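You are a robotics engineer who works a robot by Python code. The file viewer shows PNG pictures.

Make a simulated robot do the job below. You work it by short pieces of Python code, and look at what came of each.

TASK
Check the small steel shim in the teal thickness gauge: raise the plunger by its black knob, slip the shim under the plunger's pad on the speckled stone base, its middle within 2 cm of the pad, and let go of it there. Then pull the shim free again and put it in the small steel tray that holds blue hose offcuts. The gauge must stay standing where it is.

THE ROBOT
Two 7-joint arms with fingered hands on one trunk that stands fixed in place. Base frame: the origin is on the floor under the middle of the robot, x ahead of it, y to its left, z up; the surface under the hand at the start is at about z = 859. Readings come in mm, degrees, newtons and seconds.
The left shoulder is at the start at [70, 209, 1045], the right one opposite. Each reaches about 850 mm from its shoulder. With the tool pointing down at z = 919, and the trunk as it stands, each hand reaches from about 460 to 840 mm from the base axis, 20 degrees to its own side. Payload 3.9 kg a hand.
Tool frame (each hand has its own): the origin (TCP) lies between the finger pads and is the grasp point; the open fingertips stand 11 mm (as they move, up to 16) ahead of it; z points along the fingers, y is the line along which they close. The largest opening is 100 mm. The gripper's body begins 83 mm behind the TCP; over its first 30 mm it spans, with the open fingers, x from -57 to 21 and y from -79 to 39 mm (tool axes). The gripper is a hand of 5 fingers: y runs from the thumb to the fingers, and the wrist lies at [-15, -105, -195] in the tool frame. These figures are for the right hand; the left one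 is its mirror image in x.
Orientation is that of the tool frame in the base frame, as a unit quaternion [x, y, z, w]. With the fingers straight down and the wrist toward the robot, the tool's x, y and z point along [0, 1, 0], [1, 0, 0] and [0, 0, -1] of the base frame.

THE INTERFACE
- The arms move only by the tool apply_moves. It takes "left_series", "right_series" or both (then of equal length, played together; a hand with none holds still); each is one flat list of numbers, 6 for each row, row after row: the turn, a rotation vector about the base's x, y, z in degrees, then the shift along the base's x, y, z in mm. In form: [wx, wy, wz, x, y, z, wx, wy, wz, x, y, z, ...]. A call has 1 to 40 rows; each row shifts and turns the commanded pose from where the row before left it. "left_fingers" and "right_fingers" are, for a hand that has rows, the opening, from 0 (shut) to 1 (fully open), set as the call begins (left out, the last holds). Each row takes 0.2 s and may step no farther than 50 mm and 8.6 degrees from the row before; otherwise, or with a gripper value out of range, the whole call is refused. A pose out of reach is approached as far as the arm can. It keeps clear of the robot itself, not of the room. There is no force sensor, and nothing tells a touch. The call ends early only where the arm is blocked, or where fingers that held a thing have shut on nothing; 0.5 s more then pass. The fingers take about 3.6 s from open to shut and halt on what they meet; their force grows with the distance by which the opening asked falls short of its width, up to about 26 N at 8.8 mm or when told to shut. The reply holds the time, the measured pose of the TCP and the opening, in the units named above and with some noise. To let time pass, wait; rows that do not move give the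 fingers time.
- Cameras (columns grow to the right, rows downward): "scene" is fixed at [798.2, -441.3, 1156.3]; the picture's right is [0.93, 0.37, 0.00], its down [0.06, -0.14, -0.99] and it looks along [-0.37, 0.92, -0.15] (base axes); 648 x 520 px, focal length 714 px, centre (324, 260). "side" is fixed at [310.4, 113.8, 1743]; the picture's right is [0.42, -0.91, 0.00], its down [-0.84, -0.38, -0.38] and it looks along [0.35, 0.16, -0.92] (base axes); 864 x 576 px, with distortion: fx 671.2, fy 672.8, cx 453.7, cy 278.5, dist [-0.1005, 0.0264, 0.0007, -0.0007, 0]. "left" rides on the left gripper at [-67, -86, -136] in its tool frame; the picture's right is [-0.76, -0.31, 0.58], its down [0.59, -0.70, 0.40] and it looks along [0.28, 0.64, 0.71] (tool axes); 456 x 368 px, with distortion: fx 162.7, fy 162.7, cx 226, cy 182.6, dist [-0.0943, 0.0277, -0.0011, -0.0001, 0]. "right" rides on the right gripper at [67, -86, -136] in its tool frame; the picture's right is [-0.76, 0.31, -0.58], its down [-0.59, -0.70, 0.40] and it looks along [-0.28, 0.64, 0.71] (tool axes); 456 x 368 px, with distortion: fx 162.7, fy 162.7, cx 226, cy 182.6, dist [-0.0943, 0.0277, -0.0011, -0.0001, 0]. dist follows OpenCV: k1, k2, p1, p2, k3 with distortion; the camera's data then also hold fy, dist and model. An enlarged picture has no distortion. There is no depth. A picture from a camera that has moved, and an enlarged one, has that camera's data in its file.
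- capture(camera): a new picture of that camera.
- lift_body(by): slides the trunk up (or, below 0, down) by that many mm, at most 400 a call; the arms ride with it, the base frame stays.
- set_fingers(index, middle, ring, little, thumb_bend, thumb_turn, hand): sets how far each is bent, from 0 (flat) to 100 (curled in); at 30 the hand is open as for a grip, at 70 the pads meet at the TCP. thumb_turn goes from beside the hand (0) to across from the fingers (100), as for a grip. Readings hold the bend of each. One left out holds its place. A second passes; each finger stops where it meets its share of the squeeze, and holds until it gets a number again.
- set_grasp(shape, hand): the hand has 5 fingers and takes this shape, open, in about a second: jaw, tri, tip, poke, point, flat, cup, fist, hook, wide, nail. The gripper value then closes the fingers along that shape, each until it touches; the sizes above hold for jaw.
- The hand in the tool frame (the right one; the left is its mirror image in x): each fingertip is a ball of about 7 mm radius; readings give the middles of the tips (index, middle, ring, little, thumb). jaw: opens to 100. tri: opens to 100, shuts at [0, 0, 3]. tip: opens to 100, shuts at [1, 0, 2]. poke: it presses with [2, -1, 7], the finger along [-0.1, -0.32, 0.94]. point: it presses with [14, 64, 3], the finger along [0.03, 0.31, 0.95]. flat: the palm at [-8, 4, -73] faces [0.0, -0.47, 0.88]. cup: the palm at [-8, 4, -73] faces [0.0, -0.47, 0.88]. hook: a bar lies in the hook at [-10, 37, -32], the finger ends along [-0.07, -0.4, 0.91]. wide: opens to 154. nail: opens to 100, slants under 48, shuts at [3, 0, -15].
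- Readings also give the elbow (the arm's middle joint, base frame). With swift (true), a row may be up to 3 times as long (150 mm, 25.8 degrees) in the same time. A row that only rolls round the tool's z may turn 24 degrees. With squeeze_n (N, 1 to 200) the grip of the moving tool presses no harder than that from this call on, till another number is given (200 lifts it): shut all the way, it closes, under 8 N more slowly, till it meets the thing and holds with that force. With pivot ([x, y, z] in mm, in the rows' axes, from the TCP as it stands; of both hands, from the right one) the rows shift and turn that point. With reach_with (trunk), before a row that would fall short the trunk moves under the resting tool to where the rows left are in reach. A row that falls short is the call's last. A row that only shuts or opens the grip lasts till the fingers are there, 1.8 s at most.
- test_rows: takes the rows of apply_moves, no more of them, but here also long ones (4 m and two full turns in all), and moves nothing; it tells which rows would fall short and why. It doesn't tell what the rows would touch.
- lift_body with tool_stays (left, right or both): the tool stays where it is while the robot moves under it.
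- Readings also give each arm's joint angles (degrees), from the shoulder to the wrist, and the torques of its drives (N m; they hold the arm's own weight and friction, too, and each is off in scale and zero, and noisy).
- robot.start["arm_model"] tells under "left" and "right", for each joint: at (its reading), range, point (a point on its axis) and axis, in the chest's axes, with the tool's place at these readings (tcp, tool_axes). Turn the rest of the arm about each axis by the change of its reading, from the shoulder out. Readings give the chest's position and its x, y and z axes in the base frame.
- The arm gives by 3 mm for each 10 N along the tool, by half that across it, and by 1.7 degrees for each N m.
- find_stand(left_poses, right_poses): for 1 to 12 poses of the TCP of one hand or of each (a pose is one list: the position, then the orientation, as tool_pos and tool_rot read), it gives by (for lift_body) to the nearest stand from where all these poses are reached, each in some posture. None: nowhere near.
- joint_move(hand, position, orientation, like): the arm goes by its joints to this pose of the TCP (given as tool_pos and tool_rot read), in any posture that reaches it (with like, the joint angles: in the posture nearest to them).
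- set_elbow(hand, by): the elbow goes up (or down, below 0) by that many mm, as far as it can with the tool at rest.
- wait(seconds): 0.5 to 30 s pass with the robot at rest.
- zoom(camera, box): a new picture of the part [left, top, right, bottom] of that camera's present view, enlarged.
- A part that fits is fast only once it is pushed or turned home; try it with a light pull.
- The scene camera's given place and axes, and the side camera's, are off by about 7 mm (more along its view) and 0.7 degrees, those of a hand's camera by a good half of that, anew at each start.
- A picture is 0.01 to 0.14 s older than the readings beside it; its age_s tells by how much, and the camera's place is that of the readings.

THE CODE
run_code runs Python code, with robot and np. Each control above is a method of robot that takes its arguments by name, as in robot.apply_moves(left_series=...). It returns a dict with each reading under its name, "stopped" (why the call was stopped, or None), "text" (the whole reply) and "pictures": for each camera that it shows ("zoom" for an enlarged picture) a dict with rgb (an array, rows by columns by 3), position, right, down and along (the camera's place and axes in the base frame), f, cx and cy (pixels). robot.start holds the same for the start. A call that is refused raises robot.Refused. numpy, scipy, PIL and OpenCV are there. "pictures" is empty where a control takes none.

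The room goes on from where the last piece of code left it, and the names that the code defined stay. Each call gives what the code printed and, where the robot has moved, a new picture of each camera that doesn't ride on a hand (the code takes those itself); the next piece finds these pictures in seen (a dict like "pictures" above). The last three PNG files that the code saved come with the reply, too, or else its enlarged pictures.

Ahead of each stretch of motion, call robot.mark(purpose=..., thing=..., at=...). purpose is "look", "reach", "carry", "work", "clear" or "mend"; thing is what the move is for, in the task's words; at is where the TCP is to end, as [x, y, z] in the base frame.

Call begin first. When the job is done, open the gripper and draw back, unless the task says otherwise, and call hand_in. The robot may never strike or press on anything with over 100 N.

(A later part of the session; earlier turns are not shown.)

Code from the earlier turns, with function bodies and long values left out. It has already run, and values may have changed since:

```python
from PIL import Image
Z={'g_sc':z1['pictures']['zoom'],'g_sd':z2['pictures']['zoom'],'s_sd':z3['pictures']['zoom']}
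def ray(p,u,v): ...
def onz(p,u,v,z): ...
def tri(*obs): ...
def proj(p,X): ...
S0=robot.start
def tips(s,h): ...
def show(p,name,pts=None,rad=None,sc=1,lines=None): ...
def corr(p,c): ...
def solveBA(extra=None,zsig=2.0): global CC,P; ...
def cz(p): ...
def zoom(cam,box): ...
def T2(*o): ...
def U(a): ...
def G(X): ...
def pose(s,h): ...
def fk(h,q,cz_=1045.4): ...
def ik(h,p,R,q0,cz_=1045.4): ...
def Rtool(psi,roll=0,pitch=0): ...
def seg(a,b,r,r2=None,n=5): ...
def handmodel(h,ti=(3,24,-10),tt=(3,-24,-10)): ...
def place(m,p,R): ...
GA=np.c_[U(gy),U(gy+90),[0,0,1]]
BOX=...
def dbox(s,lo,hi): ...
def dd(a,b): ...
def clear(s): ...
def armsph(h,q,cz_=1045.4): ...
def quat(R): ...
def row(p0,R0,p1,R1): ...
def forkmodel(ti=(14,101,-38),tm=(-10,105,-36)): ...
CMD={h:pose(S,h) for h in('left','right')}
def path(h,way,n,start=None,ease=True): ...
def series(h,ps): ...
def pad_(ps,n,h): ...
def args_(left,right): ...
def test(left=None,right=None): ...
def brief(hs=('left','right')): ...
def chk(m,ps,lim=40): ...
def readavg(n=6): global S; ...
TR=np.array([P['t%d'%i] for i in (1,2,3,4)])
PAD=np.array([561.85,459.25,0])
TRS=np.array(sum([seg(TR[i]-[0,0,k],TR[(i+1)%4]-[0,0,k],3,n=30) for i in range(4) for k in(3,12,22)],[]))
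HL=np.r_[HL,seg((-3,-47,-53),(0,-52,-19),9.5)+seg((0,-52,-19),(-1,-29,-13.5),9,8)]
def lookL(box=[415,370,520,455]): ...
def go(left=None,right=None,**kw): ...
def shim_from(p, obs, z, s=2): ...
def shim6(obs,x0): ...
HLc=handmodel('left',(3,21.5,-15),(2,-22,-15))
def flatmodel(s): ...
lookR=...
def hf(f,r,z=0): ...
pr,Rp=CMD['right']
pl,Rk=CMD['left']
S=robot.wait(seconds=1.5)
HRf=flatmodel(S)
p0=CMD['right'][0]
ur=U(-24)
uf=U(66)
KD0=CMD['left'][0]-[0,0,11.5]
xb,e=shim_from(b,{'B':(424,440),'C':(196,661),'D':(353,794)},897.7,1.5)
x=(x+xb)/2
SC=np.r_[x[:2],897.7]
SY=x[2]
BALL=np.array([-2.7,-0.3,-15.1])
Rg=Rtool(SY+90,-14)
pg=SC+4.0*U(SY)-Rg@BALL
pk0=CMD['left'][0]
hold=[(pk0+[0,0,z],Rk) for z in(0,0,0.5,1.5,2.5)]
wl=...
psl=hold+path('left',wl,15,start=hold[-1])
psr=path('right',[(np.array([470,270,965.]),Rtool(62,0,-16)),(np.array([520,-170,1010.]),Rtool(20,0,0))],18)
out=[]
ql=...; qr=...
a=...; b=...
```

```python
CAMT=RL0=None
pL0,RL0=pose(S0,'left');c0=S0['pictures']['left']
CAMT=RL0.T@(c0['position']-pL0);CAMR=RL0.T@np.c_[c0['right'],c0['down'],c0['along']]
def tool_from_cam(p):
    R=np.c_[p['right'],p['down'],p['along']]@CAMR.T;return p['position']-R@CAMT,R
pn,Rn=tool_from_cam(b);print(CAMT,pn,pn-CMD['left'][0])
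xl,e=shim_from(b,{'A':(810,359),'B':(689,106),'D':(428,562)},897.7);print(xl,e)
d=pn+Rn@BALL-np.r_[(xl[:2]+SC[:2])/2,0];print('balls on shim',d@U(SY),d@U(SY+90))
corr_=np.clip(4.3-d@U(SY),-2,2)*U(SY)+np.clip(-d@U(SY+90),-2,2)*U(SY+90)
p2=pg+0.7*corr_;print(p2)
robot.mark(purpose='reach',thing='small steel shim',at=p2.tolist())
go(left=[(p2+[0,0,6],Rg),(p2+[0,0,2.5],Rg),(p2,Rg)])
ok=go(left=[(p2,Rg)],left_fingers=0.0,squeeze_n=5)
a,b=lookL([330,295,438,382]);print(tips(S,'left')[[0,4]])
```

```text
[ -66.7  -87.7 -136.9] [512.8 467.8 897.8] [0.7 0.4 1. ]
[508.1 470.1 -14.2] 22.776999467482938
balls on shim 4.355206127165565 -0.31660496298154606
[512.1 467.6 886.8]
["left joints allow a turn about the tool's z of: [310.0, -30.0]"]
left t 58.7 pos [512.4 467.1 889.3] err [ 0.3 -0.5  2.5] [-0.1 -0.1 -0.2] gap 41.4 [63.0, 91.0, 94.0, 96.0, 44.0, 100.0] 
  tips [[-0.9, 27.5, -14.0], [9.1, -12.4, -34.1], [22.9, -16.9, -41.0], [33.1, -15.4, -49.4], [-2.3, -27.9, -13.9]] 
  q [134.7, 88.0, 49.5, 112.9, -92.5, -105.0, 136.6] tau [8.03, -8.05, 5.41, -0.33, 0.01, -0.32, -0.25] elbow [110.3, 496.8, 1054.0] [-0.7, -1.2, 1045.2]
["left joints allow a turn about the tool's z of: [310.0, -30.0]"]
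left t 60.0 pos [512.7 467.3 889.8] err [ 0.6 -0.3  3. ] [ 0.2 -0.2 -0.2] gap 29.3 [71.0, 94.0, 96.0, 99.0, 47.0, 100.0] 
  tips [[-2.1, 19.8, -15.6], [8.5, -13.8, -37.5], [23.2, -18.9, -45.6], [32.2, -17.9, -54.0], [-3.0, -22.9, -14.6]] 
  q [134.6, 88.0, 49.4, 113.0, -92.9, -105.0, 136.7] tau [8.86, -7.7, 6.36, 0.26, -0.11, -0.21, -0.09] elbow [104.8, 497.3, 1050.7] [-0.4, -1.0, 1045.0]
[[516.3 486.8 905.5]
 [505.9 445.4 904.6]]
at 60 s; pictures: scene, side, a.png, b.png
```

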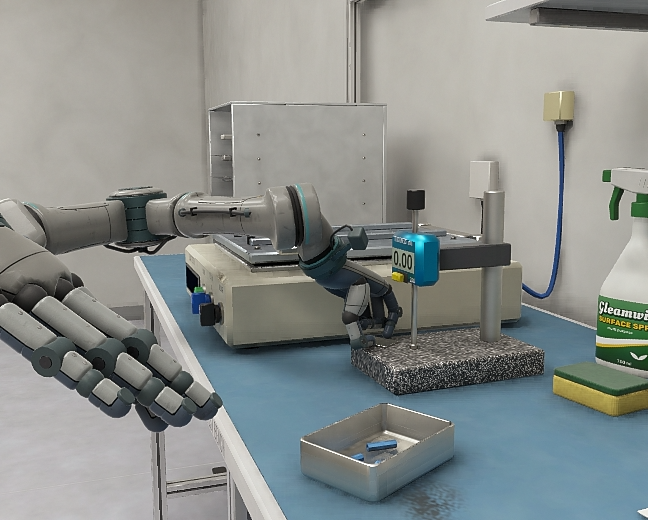

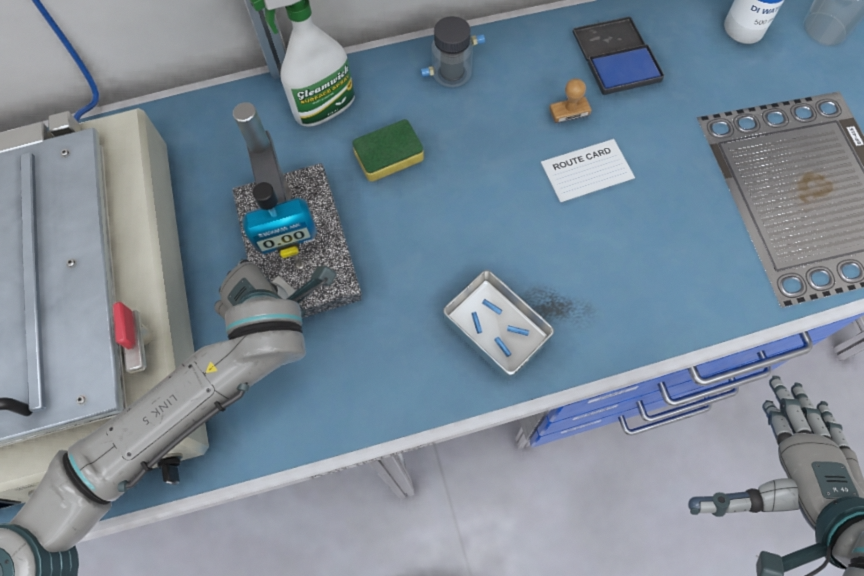

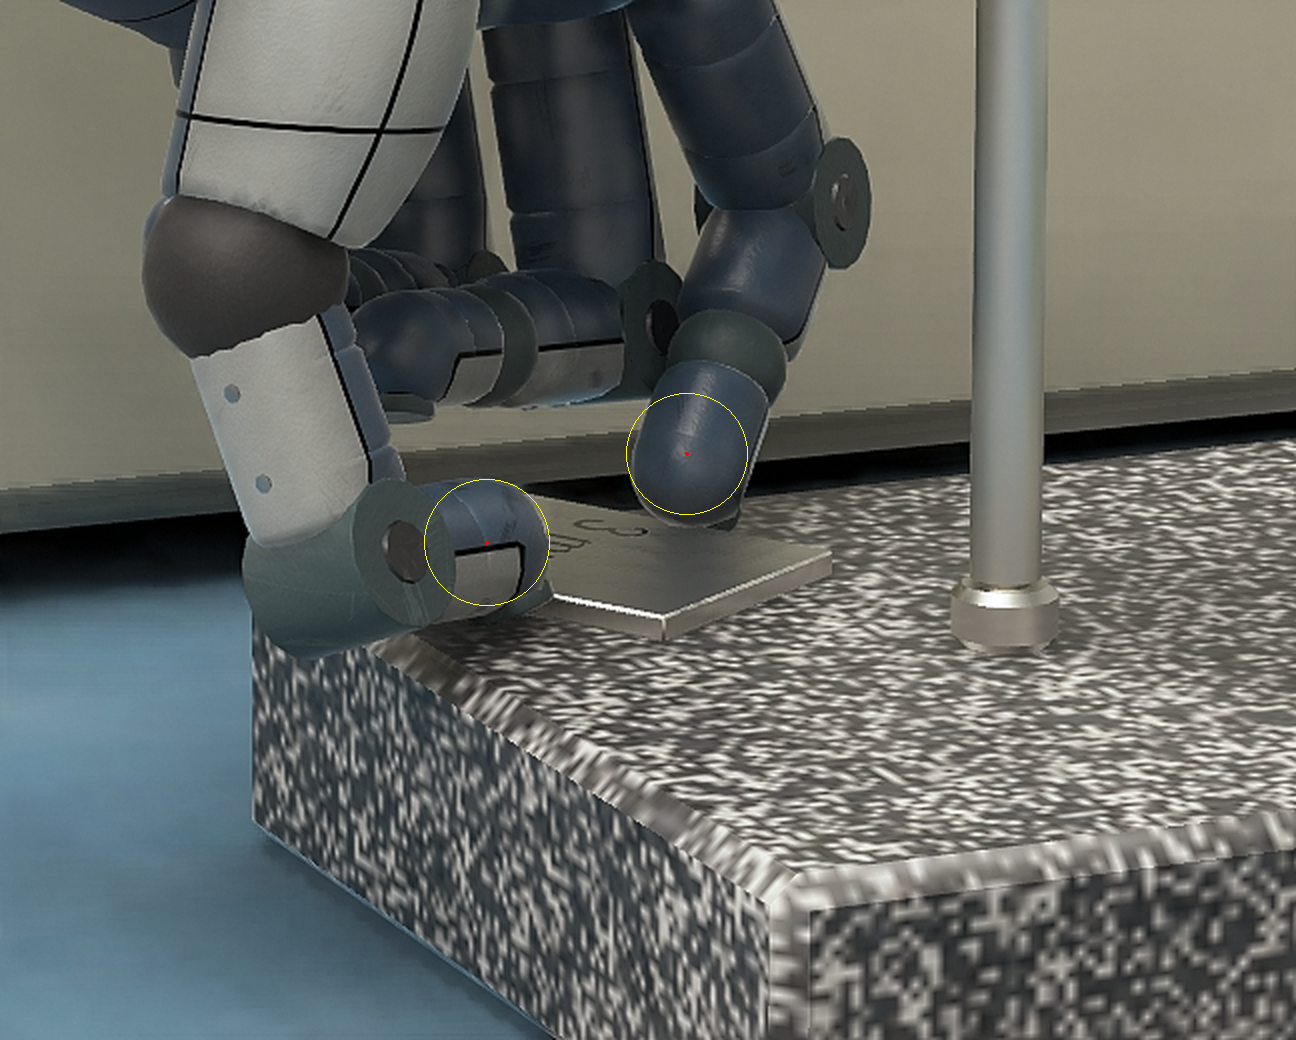

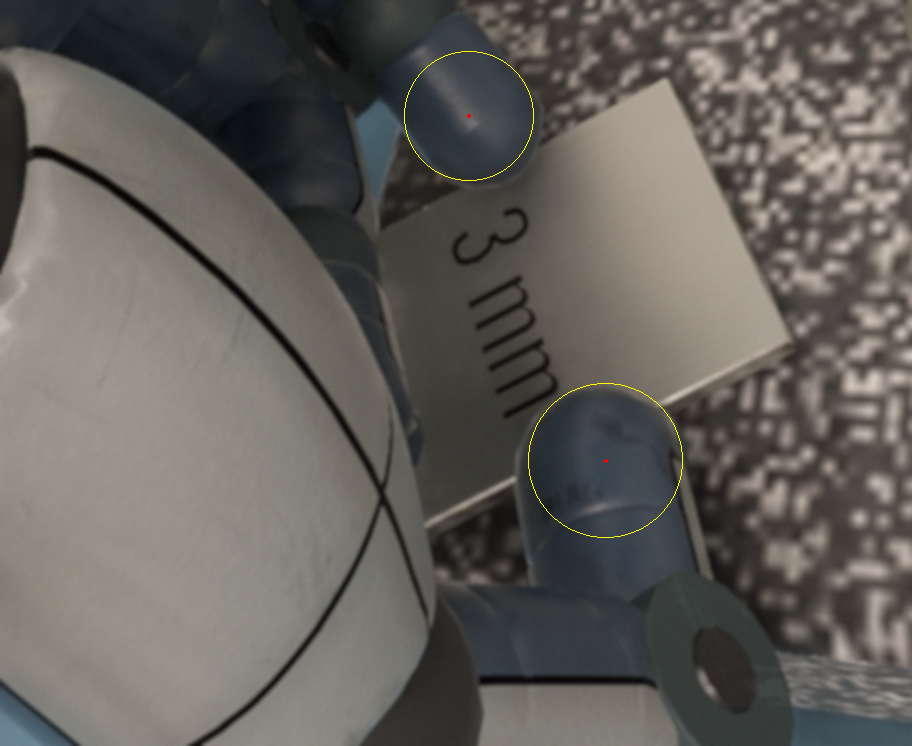

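```python
print(tool_from_cam(b)[0])
p2,Rg=CMD['left'];away=U(SY+180)
robot.mark(purpose='carry',thing='small steel shim',at=[608,180,866])
go(left=[(p2+[0,0,z]+k*away,Rg) for z,k in ((0,0),(1,0),(5,0),(12,1),(20,3))])
a,b=lookL([330,285,438,372]);print(tips(S,'left')[[0,4]])
c=zoom('side',[410,232,570,385]);show(c,'c.png',sc=1.5)
```

```text
[513.3 468.7 887. ]
["left joints allow a turn about the tool's z of: [320.0, -30.0]"]
left t 61.5 pos [510.7 467.3 905.1] err [ 1.5 -1.1 -1.7] [-0.1 -0.  -0.1] gap 27.8 [71.0, 97.0, 98.0, 100.0, 47.0, 100.0] 
  tips [[-2.5, 21.4, -14.3], [8.2, -14.9, -42.0], [22.6, -17.4, -49.0], [32.1, -16.9, -57.5], [-2.6, -21.9, -15.3]] 
  q [136.4, 88.1, 50.7, 113.0, -89.9, -108.2, 136.5] tau [11.48, -9.58, 8.66, 0.15, -0.67, -0.41, 0.0] elbow [107.7, 498.0, 1050.1] [0.2, -0.6, 1044.7]
[[515.4 488.2 919.6]
 [503.7 446.5 920.6]]
at 62 s; pictures: scene, side, a.png, b.png, c.png
```

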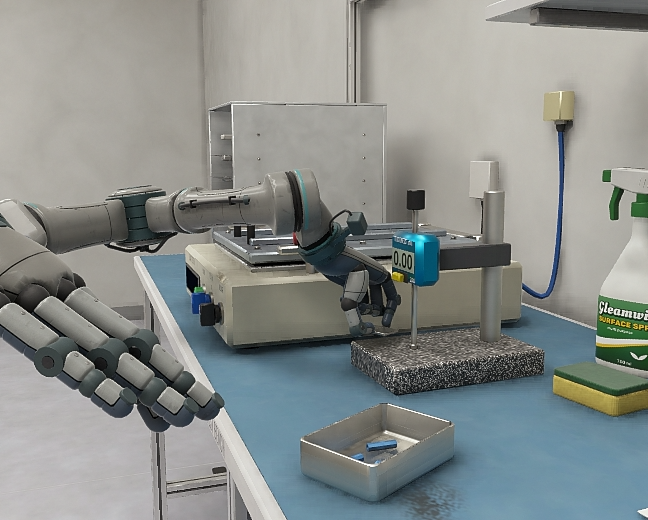

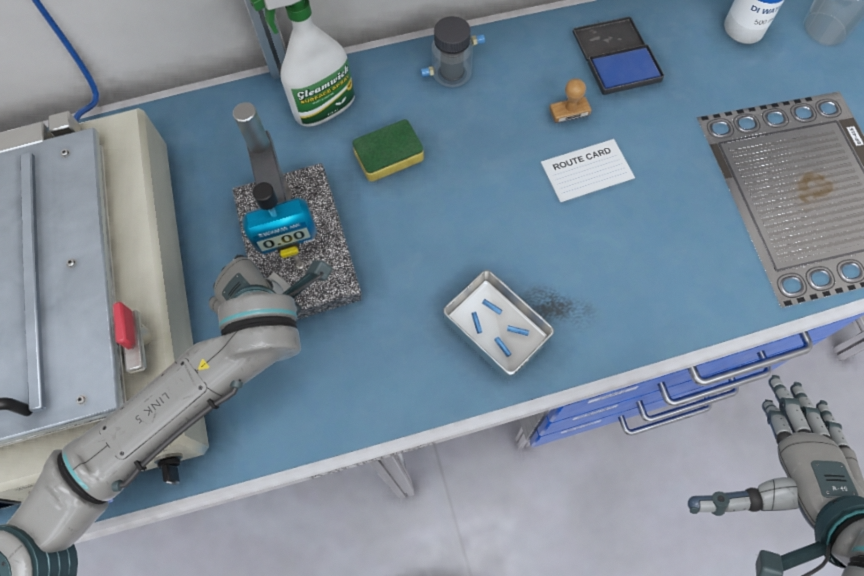

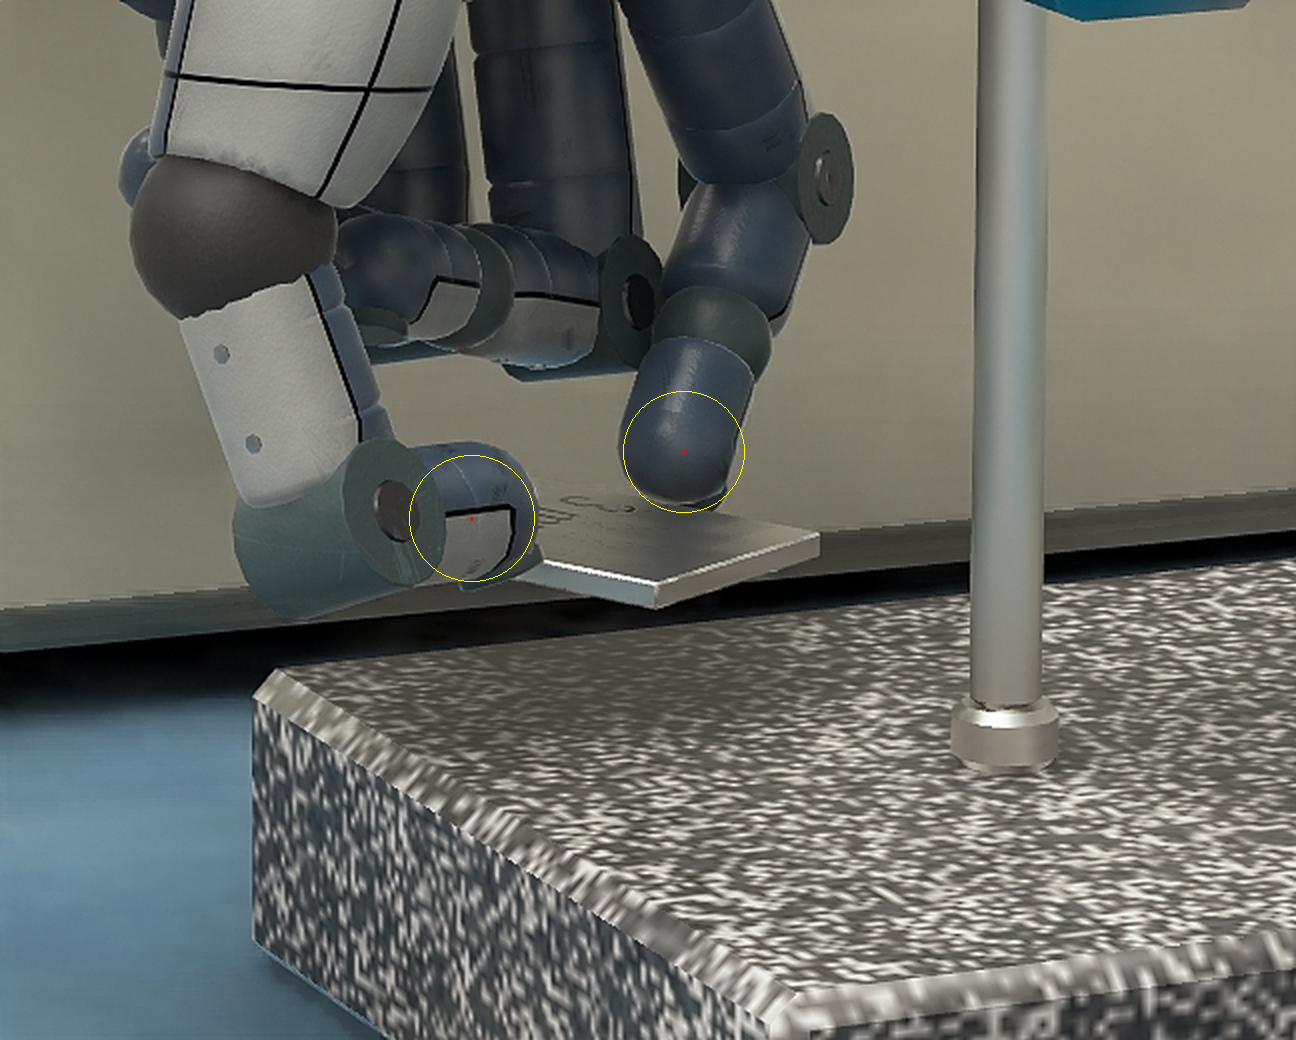

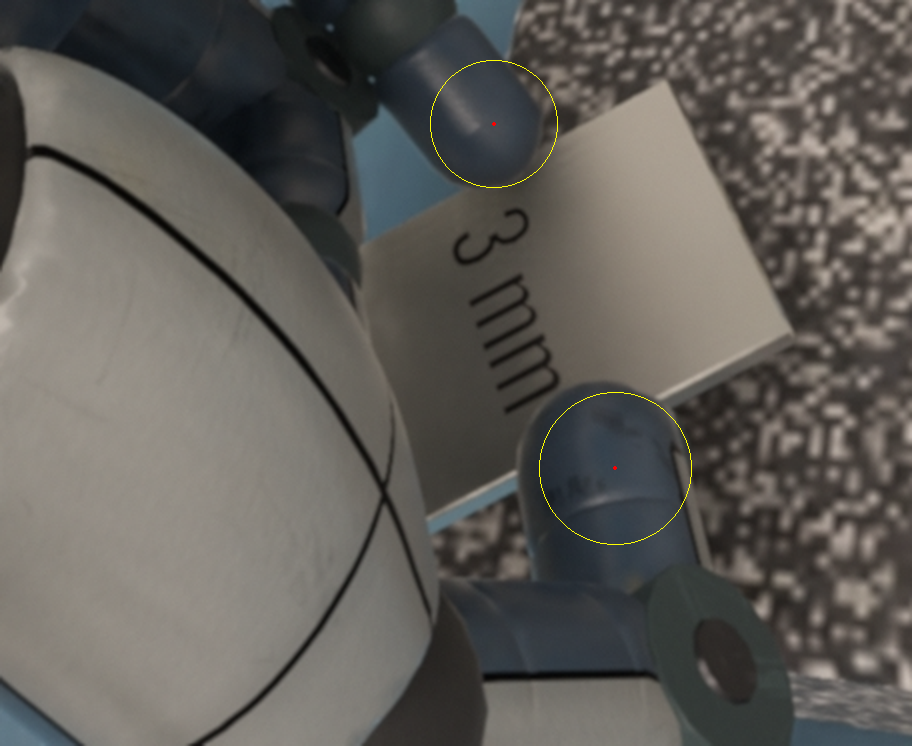

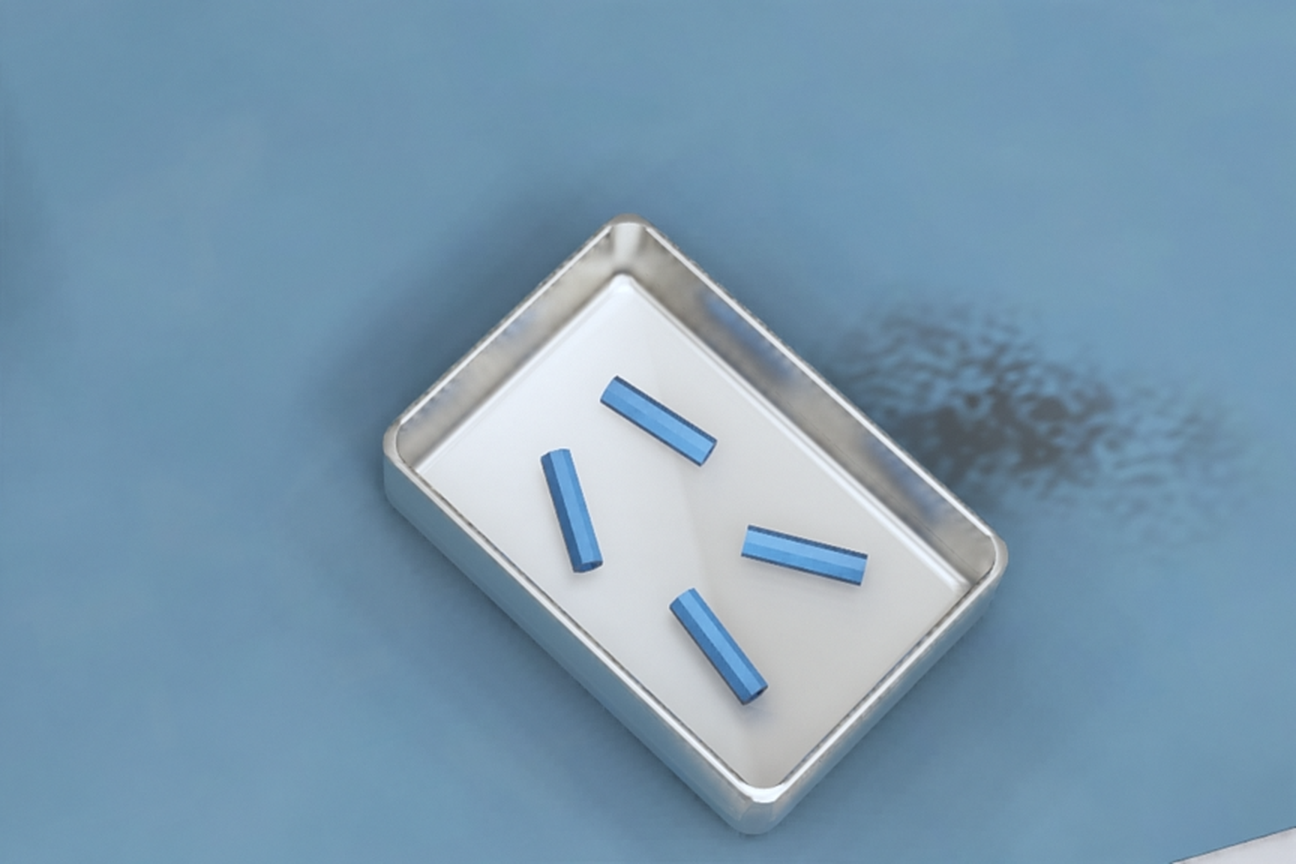

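```python
for o in [((610,388),(386,398)),((707,453),(413,474)),((746,541),(388,533)),((682,596),(309,533))]:
    print(T2(('y_sd',*o[0],1.5),('s_r',*o[1],2)))
TC=TR.mean(0);ty=np.degrees(np.arctan2(*(TR[0]+TR[1]-TR[2]-TR[3])[1::-1]));print(TC,ty)
HLo=handmodel('left',(1.8,26,-13.6),(1.2,-26,-14.8));HLo=np.r_[HLo,seg((-3,-47,-53),(0,-49.5,-19),9.5)+seg((0,-49.5,-19),(-1,-26,-14.8),9,8)]
for th in (6,9,12,14):
    R=Rtool(ty,-th)
    print(th,[round(dd(place(HLo,np.r_[(TC+l*U(ty)+r*U(ty-90))[:2],866],R),TRS),1) for l,r in[(3,0),(6,0),(6,4),(9,4)]])
```

```text
(array([629.4, 208.7, 874.3]), array([0.2, 0.2]))
(array([624.5, 180.3, 872.7]), array([0.4, 0.4]))
(array([607. , 162.6, 875. ]), array([0.7, 0.7]))
(array([587.2, 171.2, 875.2]), array([0.4, 0.4]))
[604.6 177.6 895.2] 70.02936915003608
6 [np.float64(1.2), np.float64(1.2), np.float64(2.7), np.float64(2.7)]
9 [np.float64(-1.2), np.float64(-1.1), np.float64(0.6), np.float64(0.6)]
12 [np.float64(-3.5), np.float64(-3.3), np.float64(-1.6), np.float64(-1.6)]
14 [np.float64(-4.9), np.float64(-4.8), np.float64(-3.1), np.float64(-3.2)]
at 62 s; pictures: none, as the robot has not moved
```

```python
Z['y_sc']=zoom('scene',[325,405,433,492]);Z['y_sd']=c
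ends=[((610,388),(707,453)),((555,453),(588,567)),((746,541),(865,569)),((682,596),(755,695))]
show(cz(Z['y_sc']),'a.png',sc=2,lines=[[onz(cz(c),u/1.5,v/1.5,867) for u,v in e] for e in ends])
```

```text
at 62 s; pictures: a.png
```

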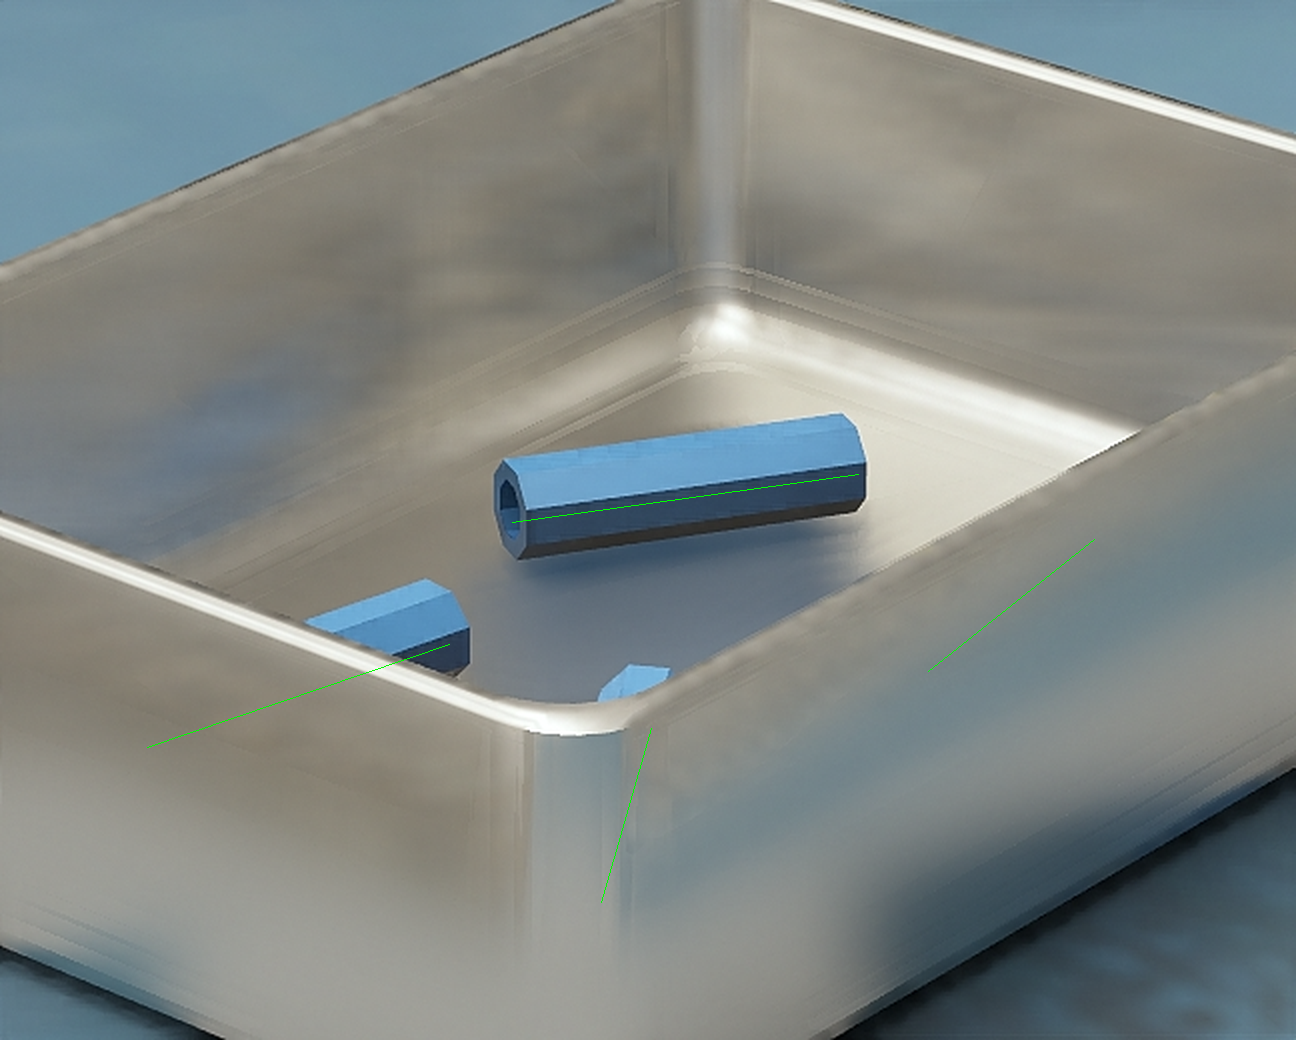

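```python
Rt=Rtool(70,-8);pt=np.r_[(TC+4*U(70)+3*U(-20))[:2],868.3]
wl=[(PAD+GA@[-62,44,916],Rg),(PAD+GA@[-95,0,922],Rtool(73,-13)),(pt+[-18,42,54],Rt),(pt+[0,0,36],Rt),(pt,Rt)]
psl=path('left',wl,20);chk(HLc,psl)
ql=np.array(S['left_joint angles']);sR=np.r_[place(HRf,*CMD['right']),armsph('right',np.array(S['right_joint angles']))]
ql,e=ik('left',pt,Rt,ql);print(ql,e,dd(np.r_[place(HL,pt,Rt),armsph('left',ql)],sR))
print(np.array([p for p,_ in psl[-7:]]))
if test(left=psl):
    robot.mark(purpose='carry',thing='small steel shim',at=pt.tolist())
    go(left=psl)
    a=zoom('scene',[295,370,470,505]);show(cz(a),'a.png',sc=2)
    b=zoom('left',[140,140,290,290]);show(cz(b),'b.png',sc=2);print(tool_from_cam(b)[0])
```

```text
{'head': np.float64(15.8), 'btn': np.float64(29.6), 'stone': np.float64(21.1), 'tray': np.float64(3.4)}
[ 116.7   30.6   57.8   92.3  -67.4 -107.5  164.5] 0.003481812306064625 149.04466879995388
[[589.5 224.9 922.3]
 [599.4 203.  919. ]
 [607.1 184.4 910.5]
 [608.8 180.3 901. ]
 [608.8 180.3 888.6]
 [608.8 180.3 876.6]
 [608.8 180.3 868.3]]
['every row is in reach']
["left joints allow a turn about the tool's z of: [350.0, -50.0]"]
left t 65.9 pos [610.3 180.7 865.6] err [ 1.5  0.4 -2.7] [ 0.   0.1 -0.2] gap 26.5 [71.0, 97.0, 98.0, 100.0, 47.0, 100.0] 
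  tips [[-3.0, 19.7, -13.7], [8.7, -13.7, -42.4], [22.6, -17.4, -49.0], [32.1, -16.9, -57.5], [-2.0, -22.1, -13.7]] 
  q [115.6, 31.0, 59.1, 92.2, -68.1, -108.4, 164.5] tau [18.15, -1.39, 6.98, -2.96, -0.68, -0.51, -0.09] elbow [311.4, 333.5, 1138.9] [0.1, -0.7, 1045.0]
[610.3 180.4 864.8]
at 66 s; pictures: scene, side, a.png, b.png
```

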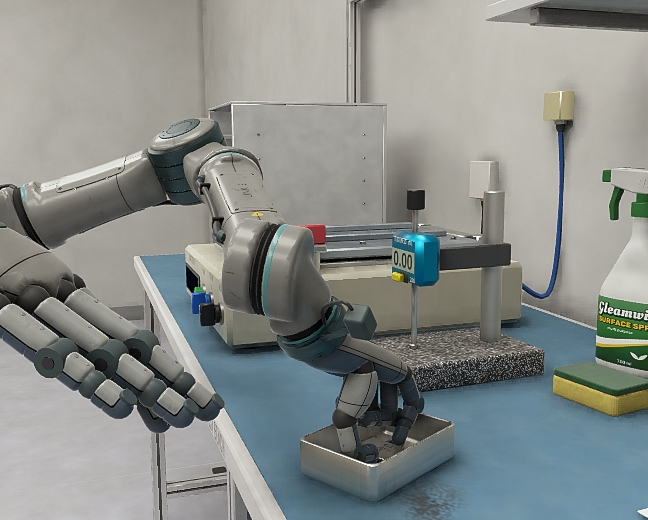

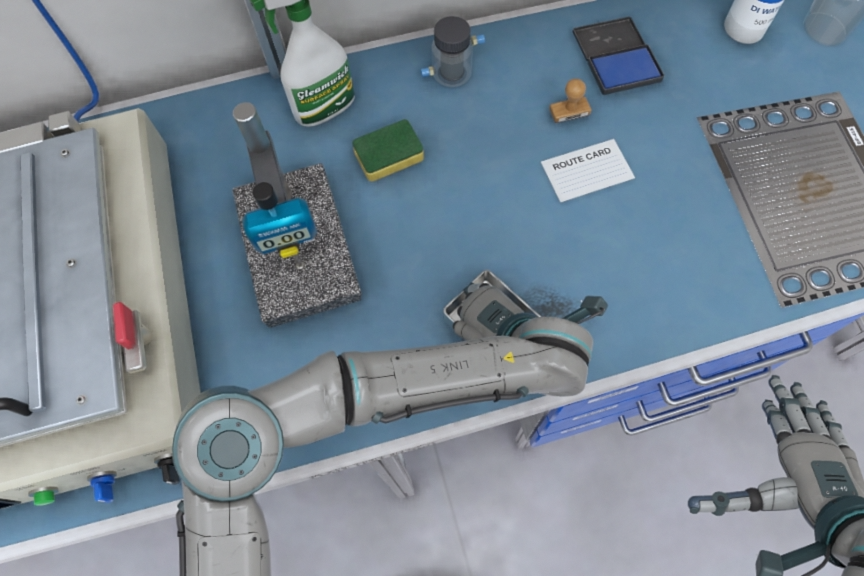

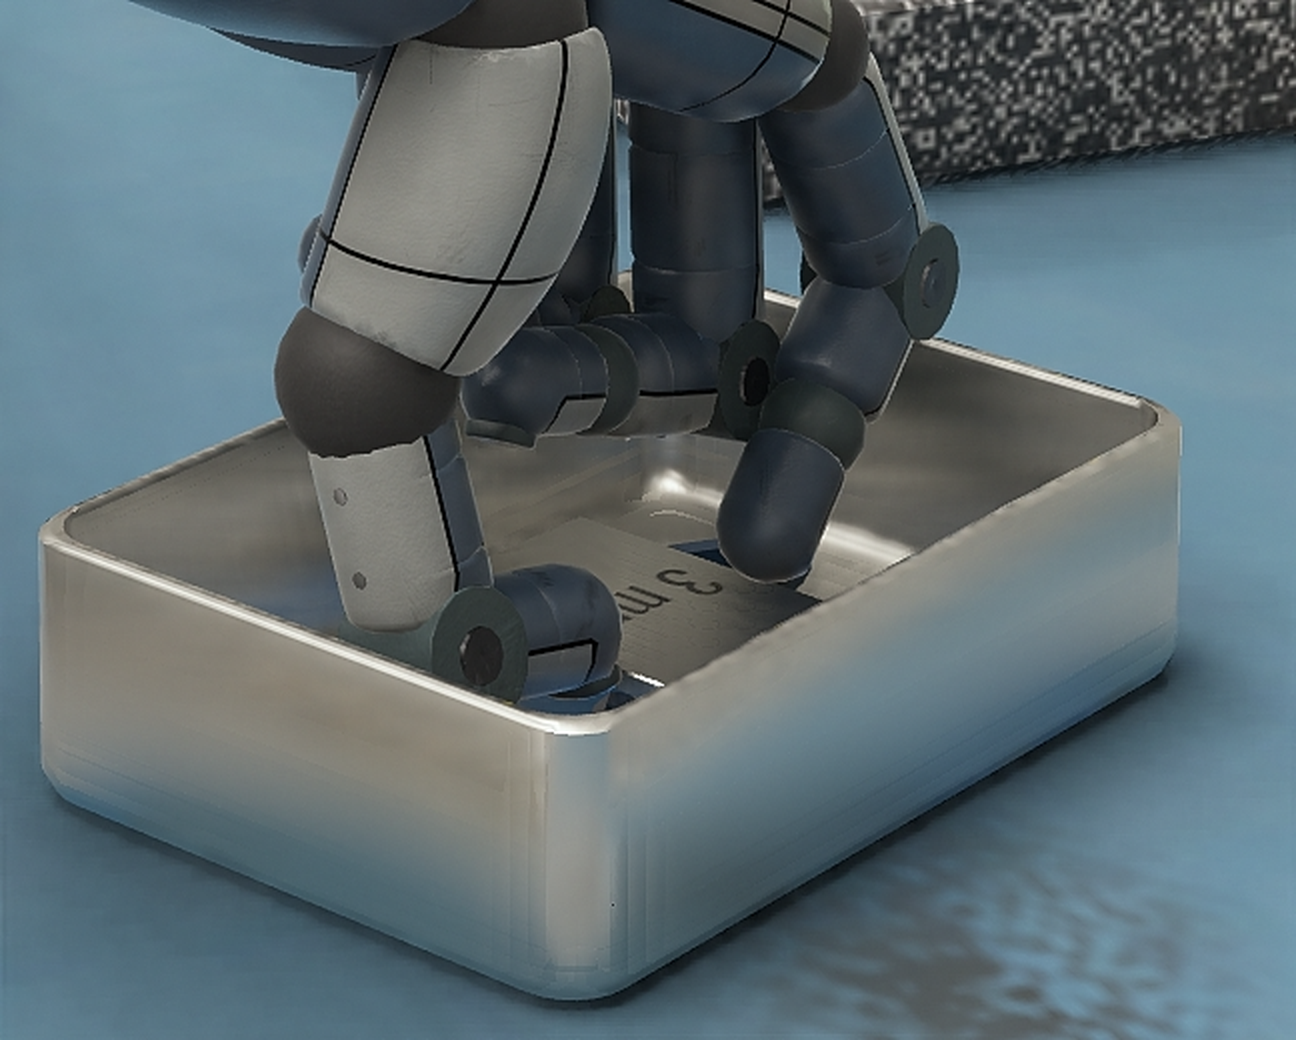

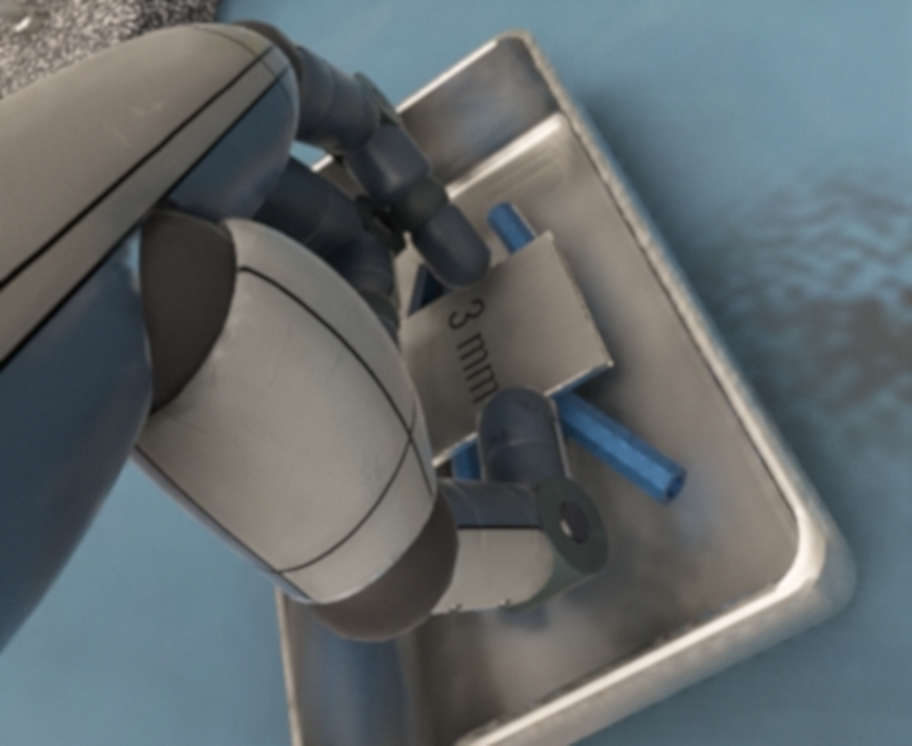

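```python
pt,Rt=CMD['left']
pend=np.array([500,215,1040.]);Rend=Rtool(45,0)
robot.mark(purpose='clear',thing='small steel shim',at=pend.tolist())
ps=[(pt+[0,0,z],Rt) for z in (0,0.5,1.5,3,5,12,28,50)]
go(left=ps,left_fingers=0.39)
psl=path('left',[(pt+[-12,4,95],Rtool(67,-7)),(pend,Rend)],9);chk(handmodel('left',(1,55,0),(0,-59,2)),psl)
if S['left_finger_gap']>35 and test(left=psl):
    go(left=psl,left_fingers=1.0,squeeze_n=200)
a=zoom('scene',[295,370,470,505]);show(cz(a),'a.png',sc=2)
b=zoom('scene',[340,170,560,400]);Image.fromarray(np.hstack([Z['g_sc']['rgb'],b['rgb']])).save('b.png')
cl=robot.capture(camera='left')['pictures']['left'];u,v=proj(cl,np.r_[TC[:2],870])[0]
c=zoom('left',[u-55,v-45,u+55,v+45]);show(c,'c.png',sc=2)
```

```text
["left joints allow a turn about the tool's z of: [230.0, -50.0]"]
left t 68.7 pos [608.7 179.7 920.3] err [-0.1 -0.6  2. ] [ 0.   0.1 -0.2] gap 39.2 [66.0, 91.0, 94.0, 96.0, 44.0, 100.0] 
  tips [[-2.2, 26.1, -13.6], [9.1, -12.2, -33.1], [23.8, -16.6, -40.3], [33.4, -16.4, -48.7], [-2.0, -26.6, -13.9]] 
  q [120.8, 31.2, 60.5, 91.2, -61.8, -113.1, 162.8] tau [17.88, -2.27, 6.72, -3.6, -0.69, -0.59, -0.04] elbow [303.1, 333.8, 1164.6] [0.2, 0.2, 1045.5]
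{'tray': np.float64(24.5)}
['every row is in reach']
["left joints allow a turn about the tool's z of: [340.0, -80.0]"]
left t 70.9 pos [ 500.9  212.9 1038.7] err [ 0.9 -2.1 -1.3] [ 0.  -0.3 -0.3] gap 98.5 [30.0, 91.0, 94.0, 96.0, 31.0, 98.0] 
  tips [[-0.1, 56.5, -1.1], [9.1, -12.2, -33.1], [23.8, -16.6, -40.3], [33.4, -16.4, -48.7], [0.5, -57.9, 3.8]] 
  q [138.3, 51.8, 68.1, 113.1, -49.7, -126.2, 140.9] tau [13.55, -4.56, 6.38, -3.82, -0.6, -0.63, 0.0] elbow [211.6, 417.4, 1188.2] [-0.0, 0.3, 1045.4]
at 71 s; pictures: scene, side, a.png, b.png, c.png
```

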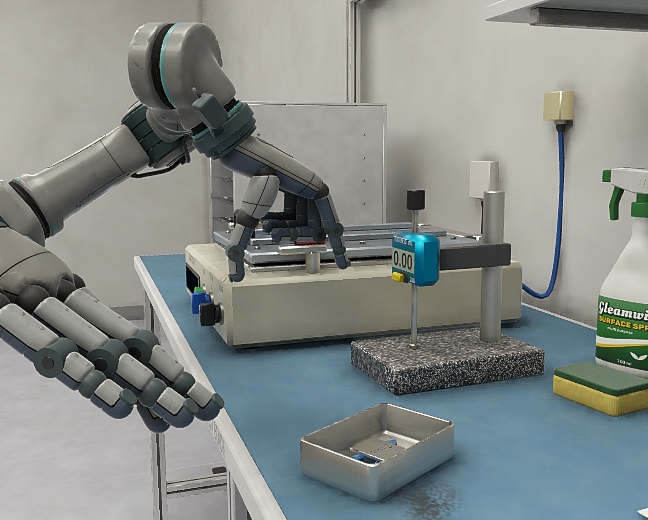

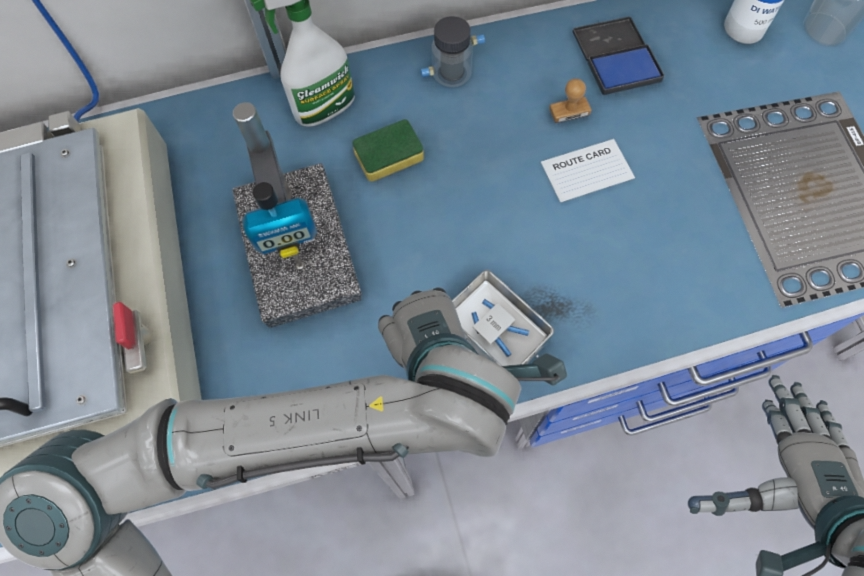

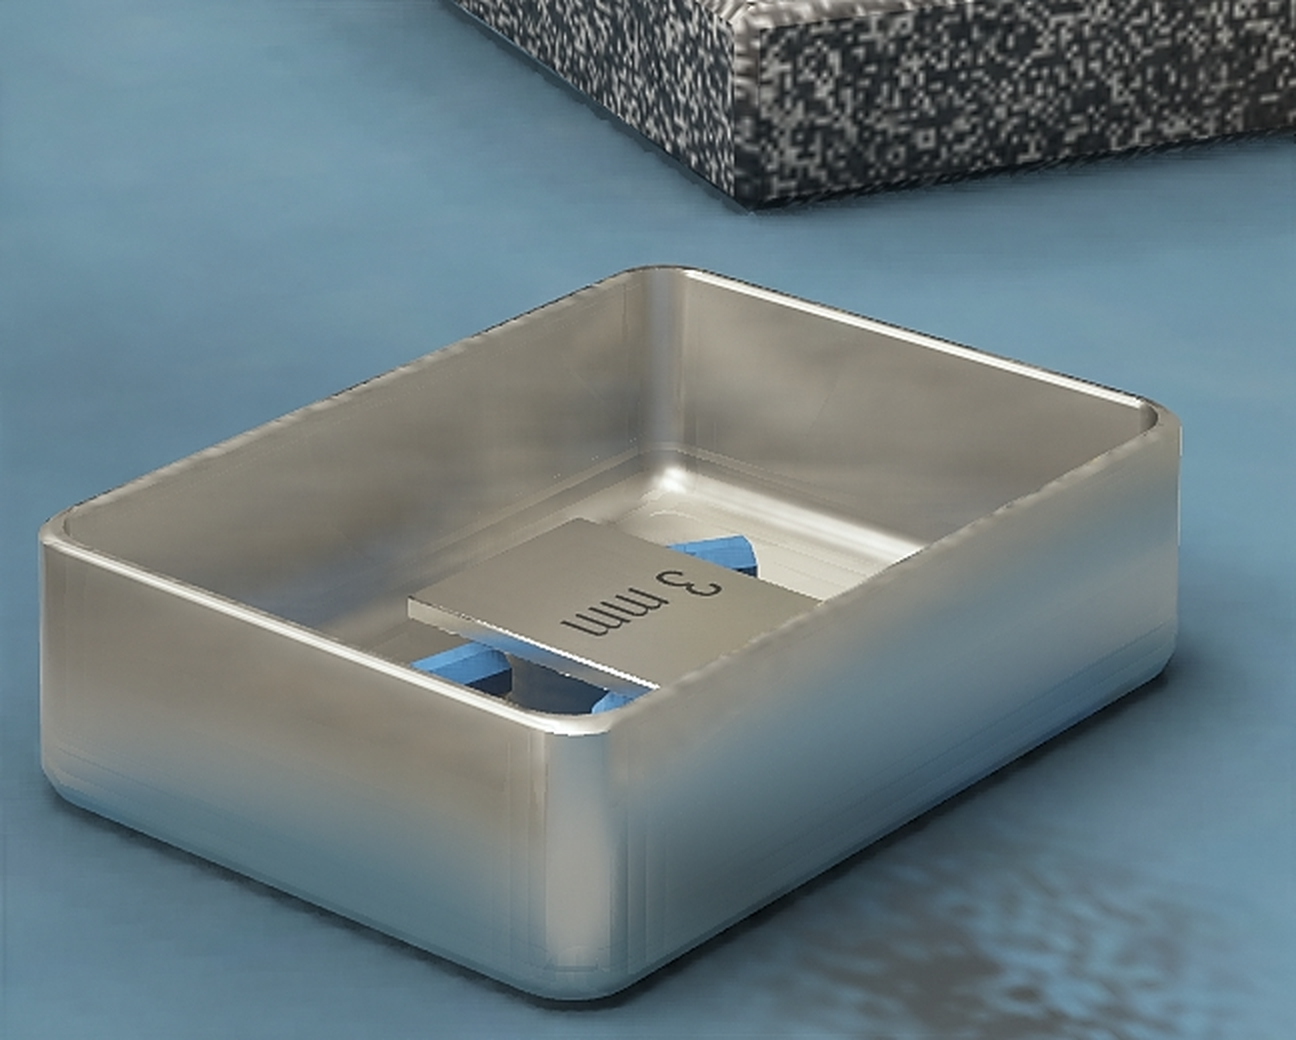

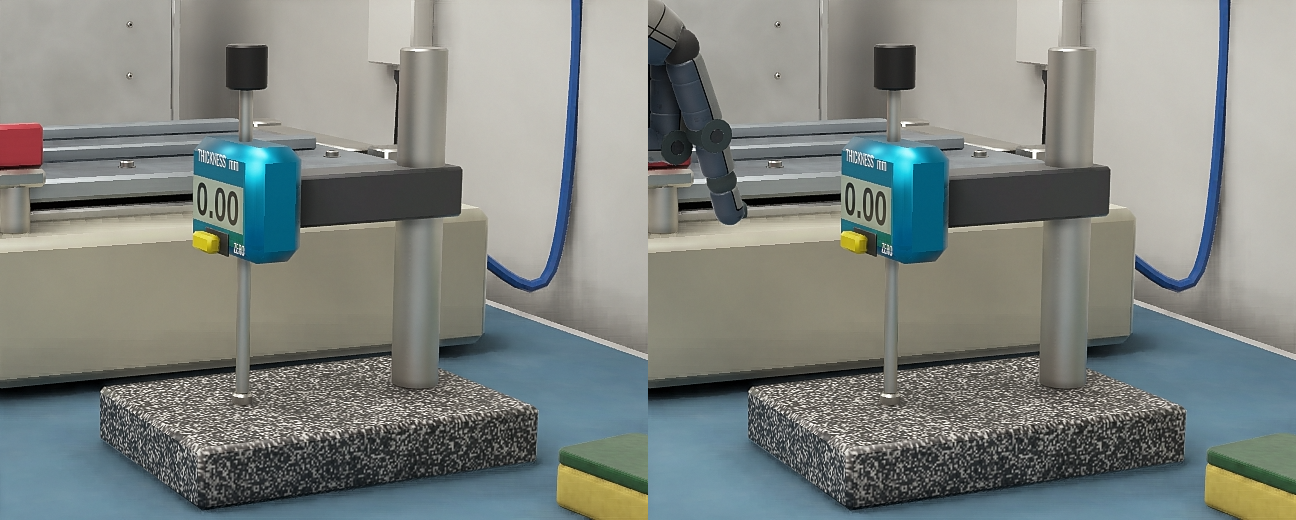

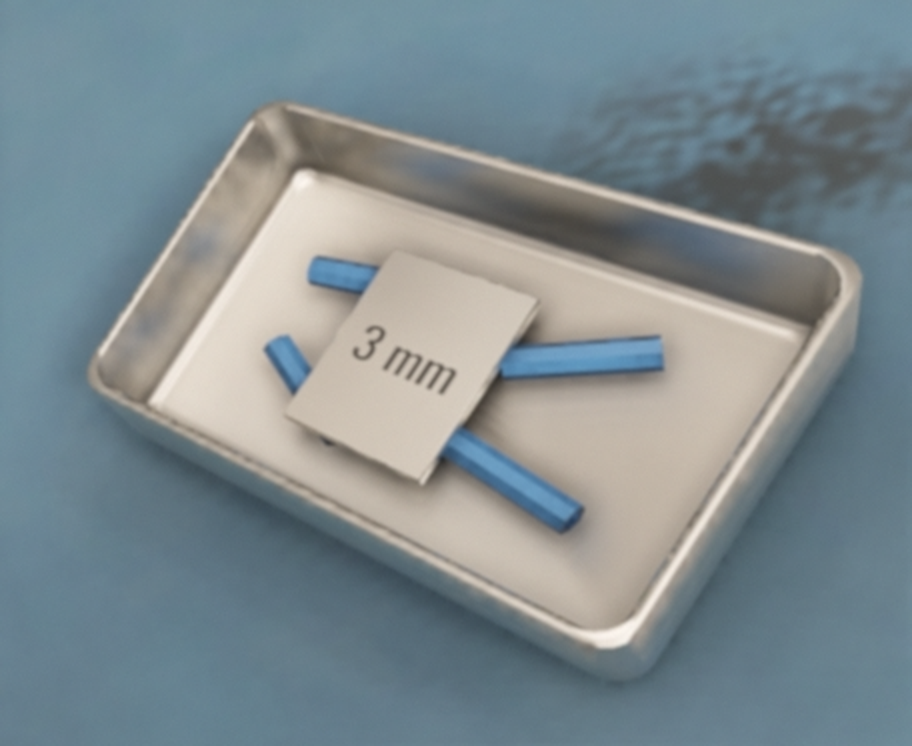

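Request:
hand_in()

```text
Handed in.
```

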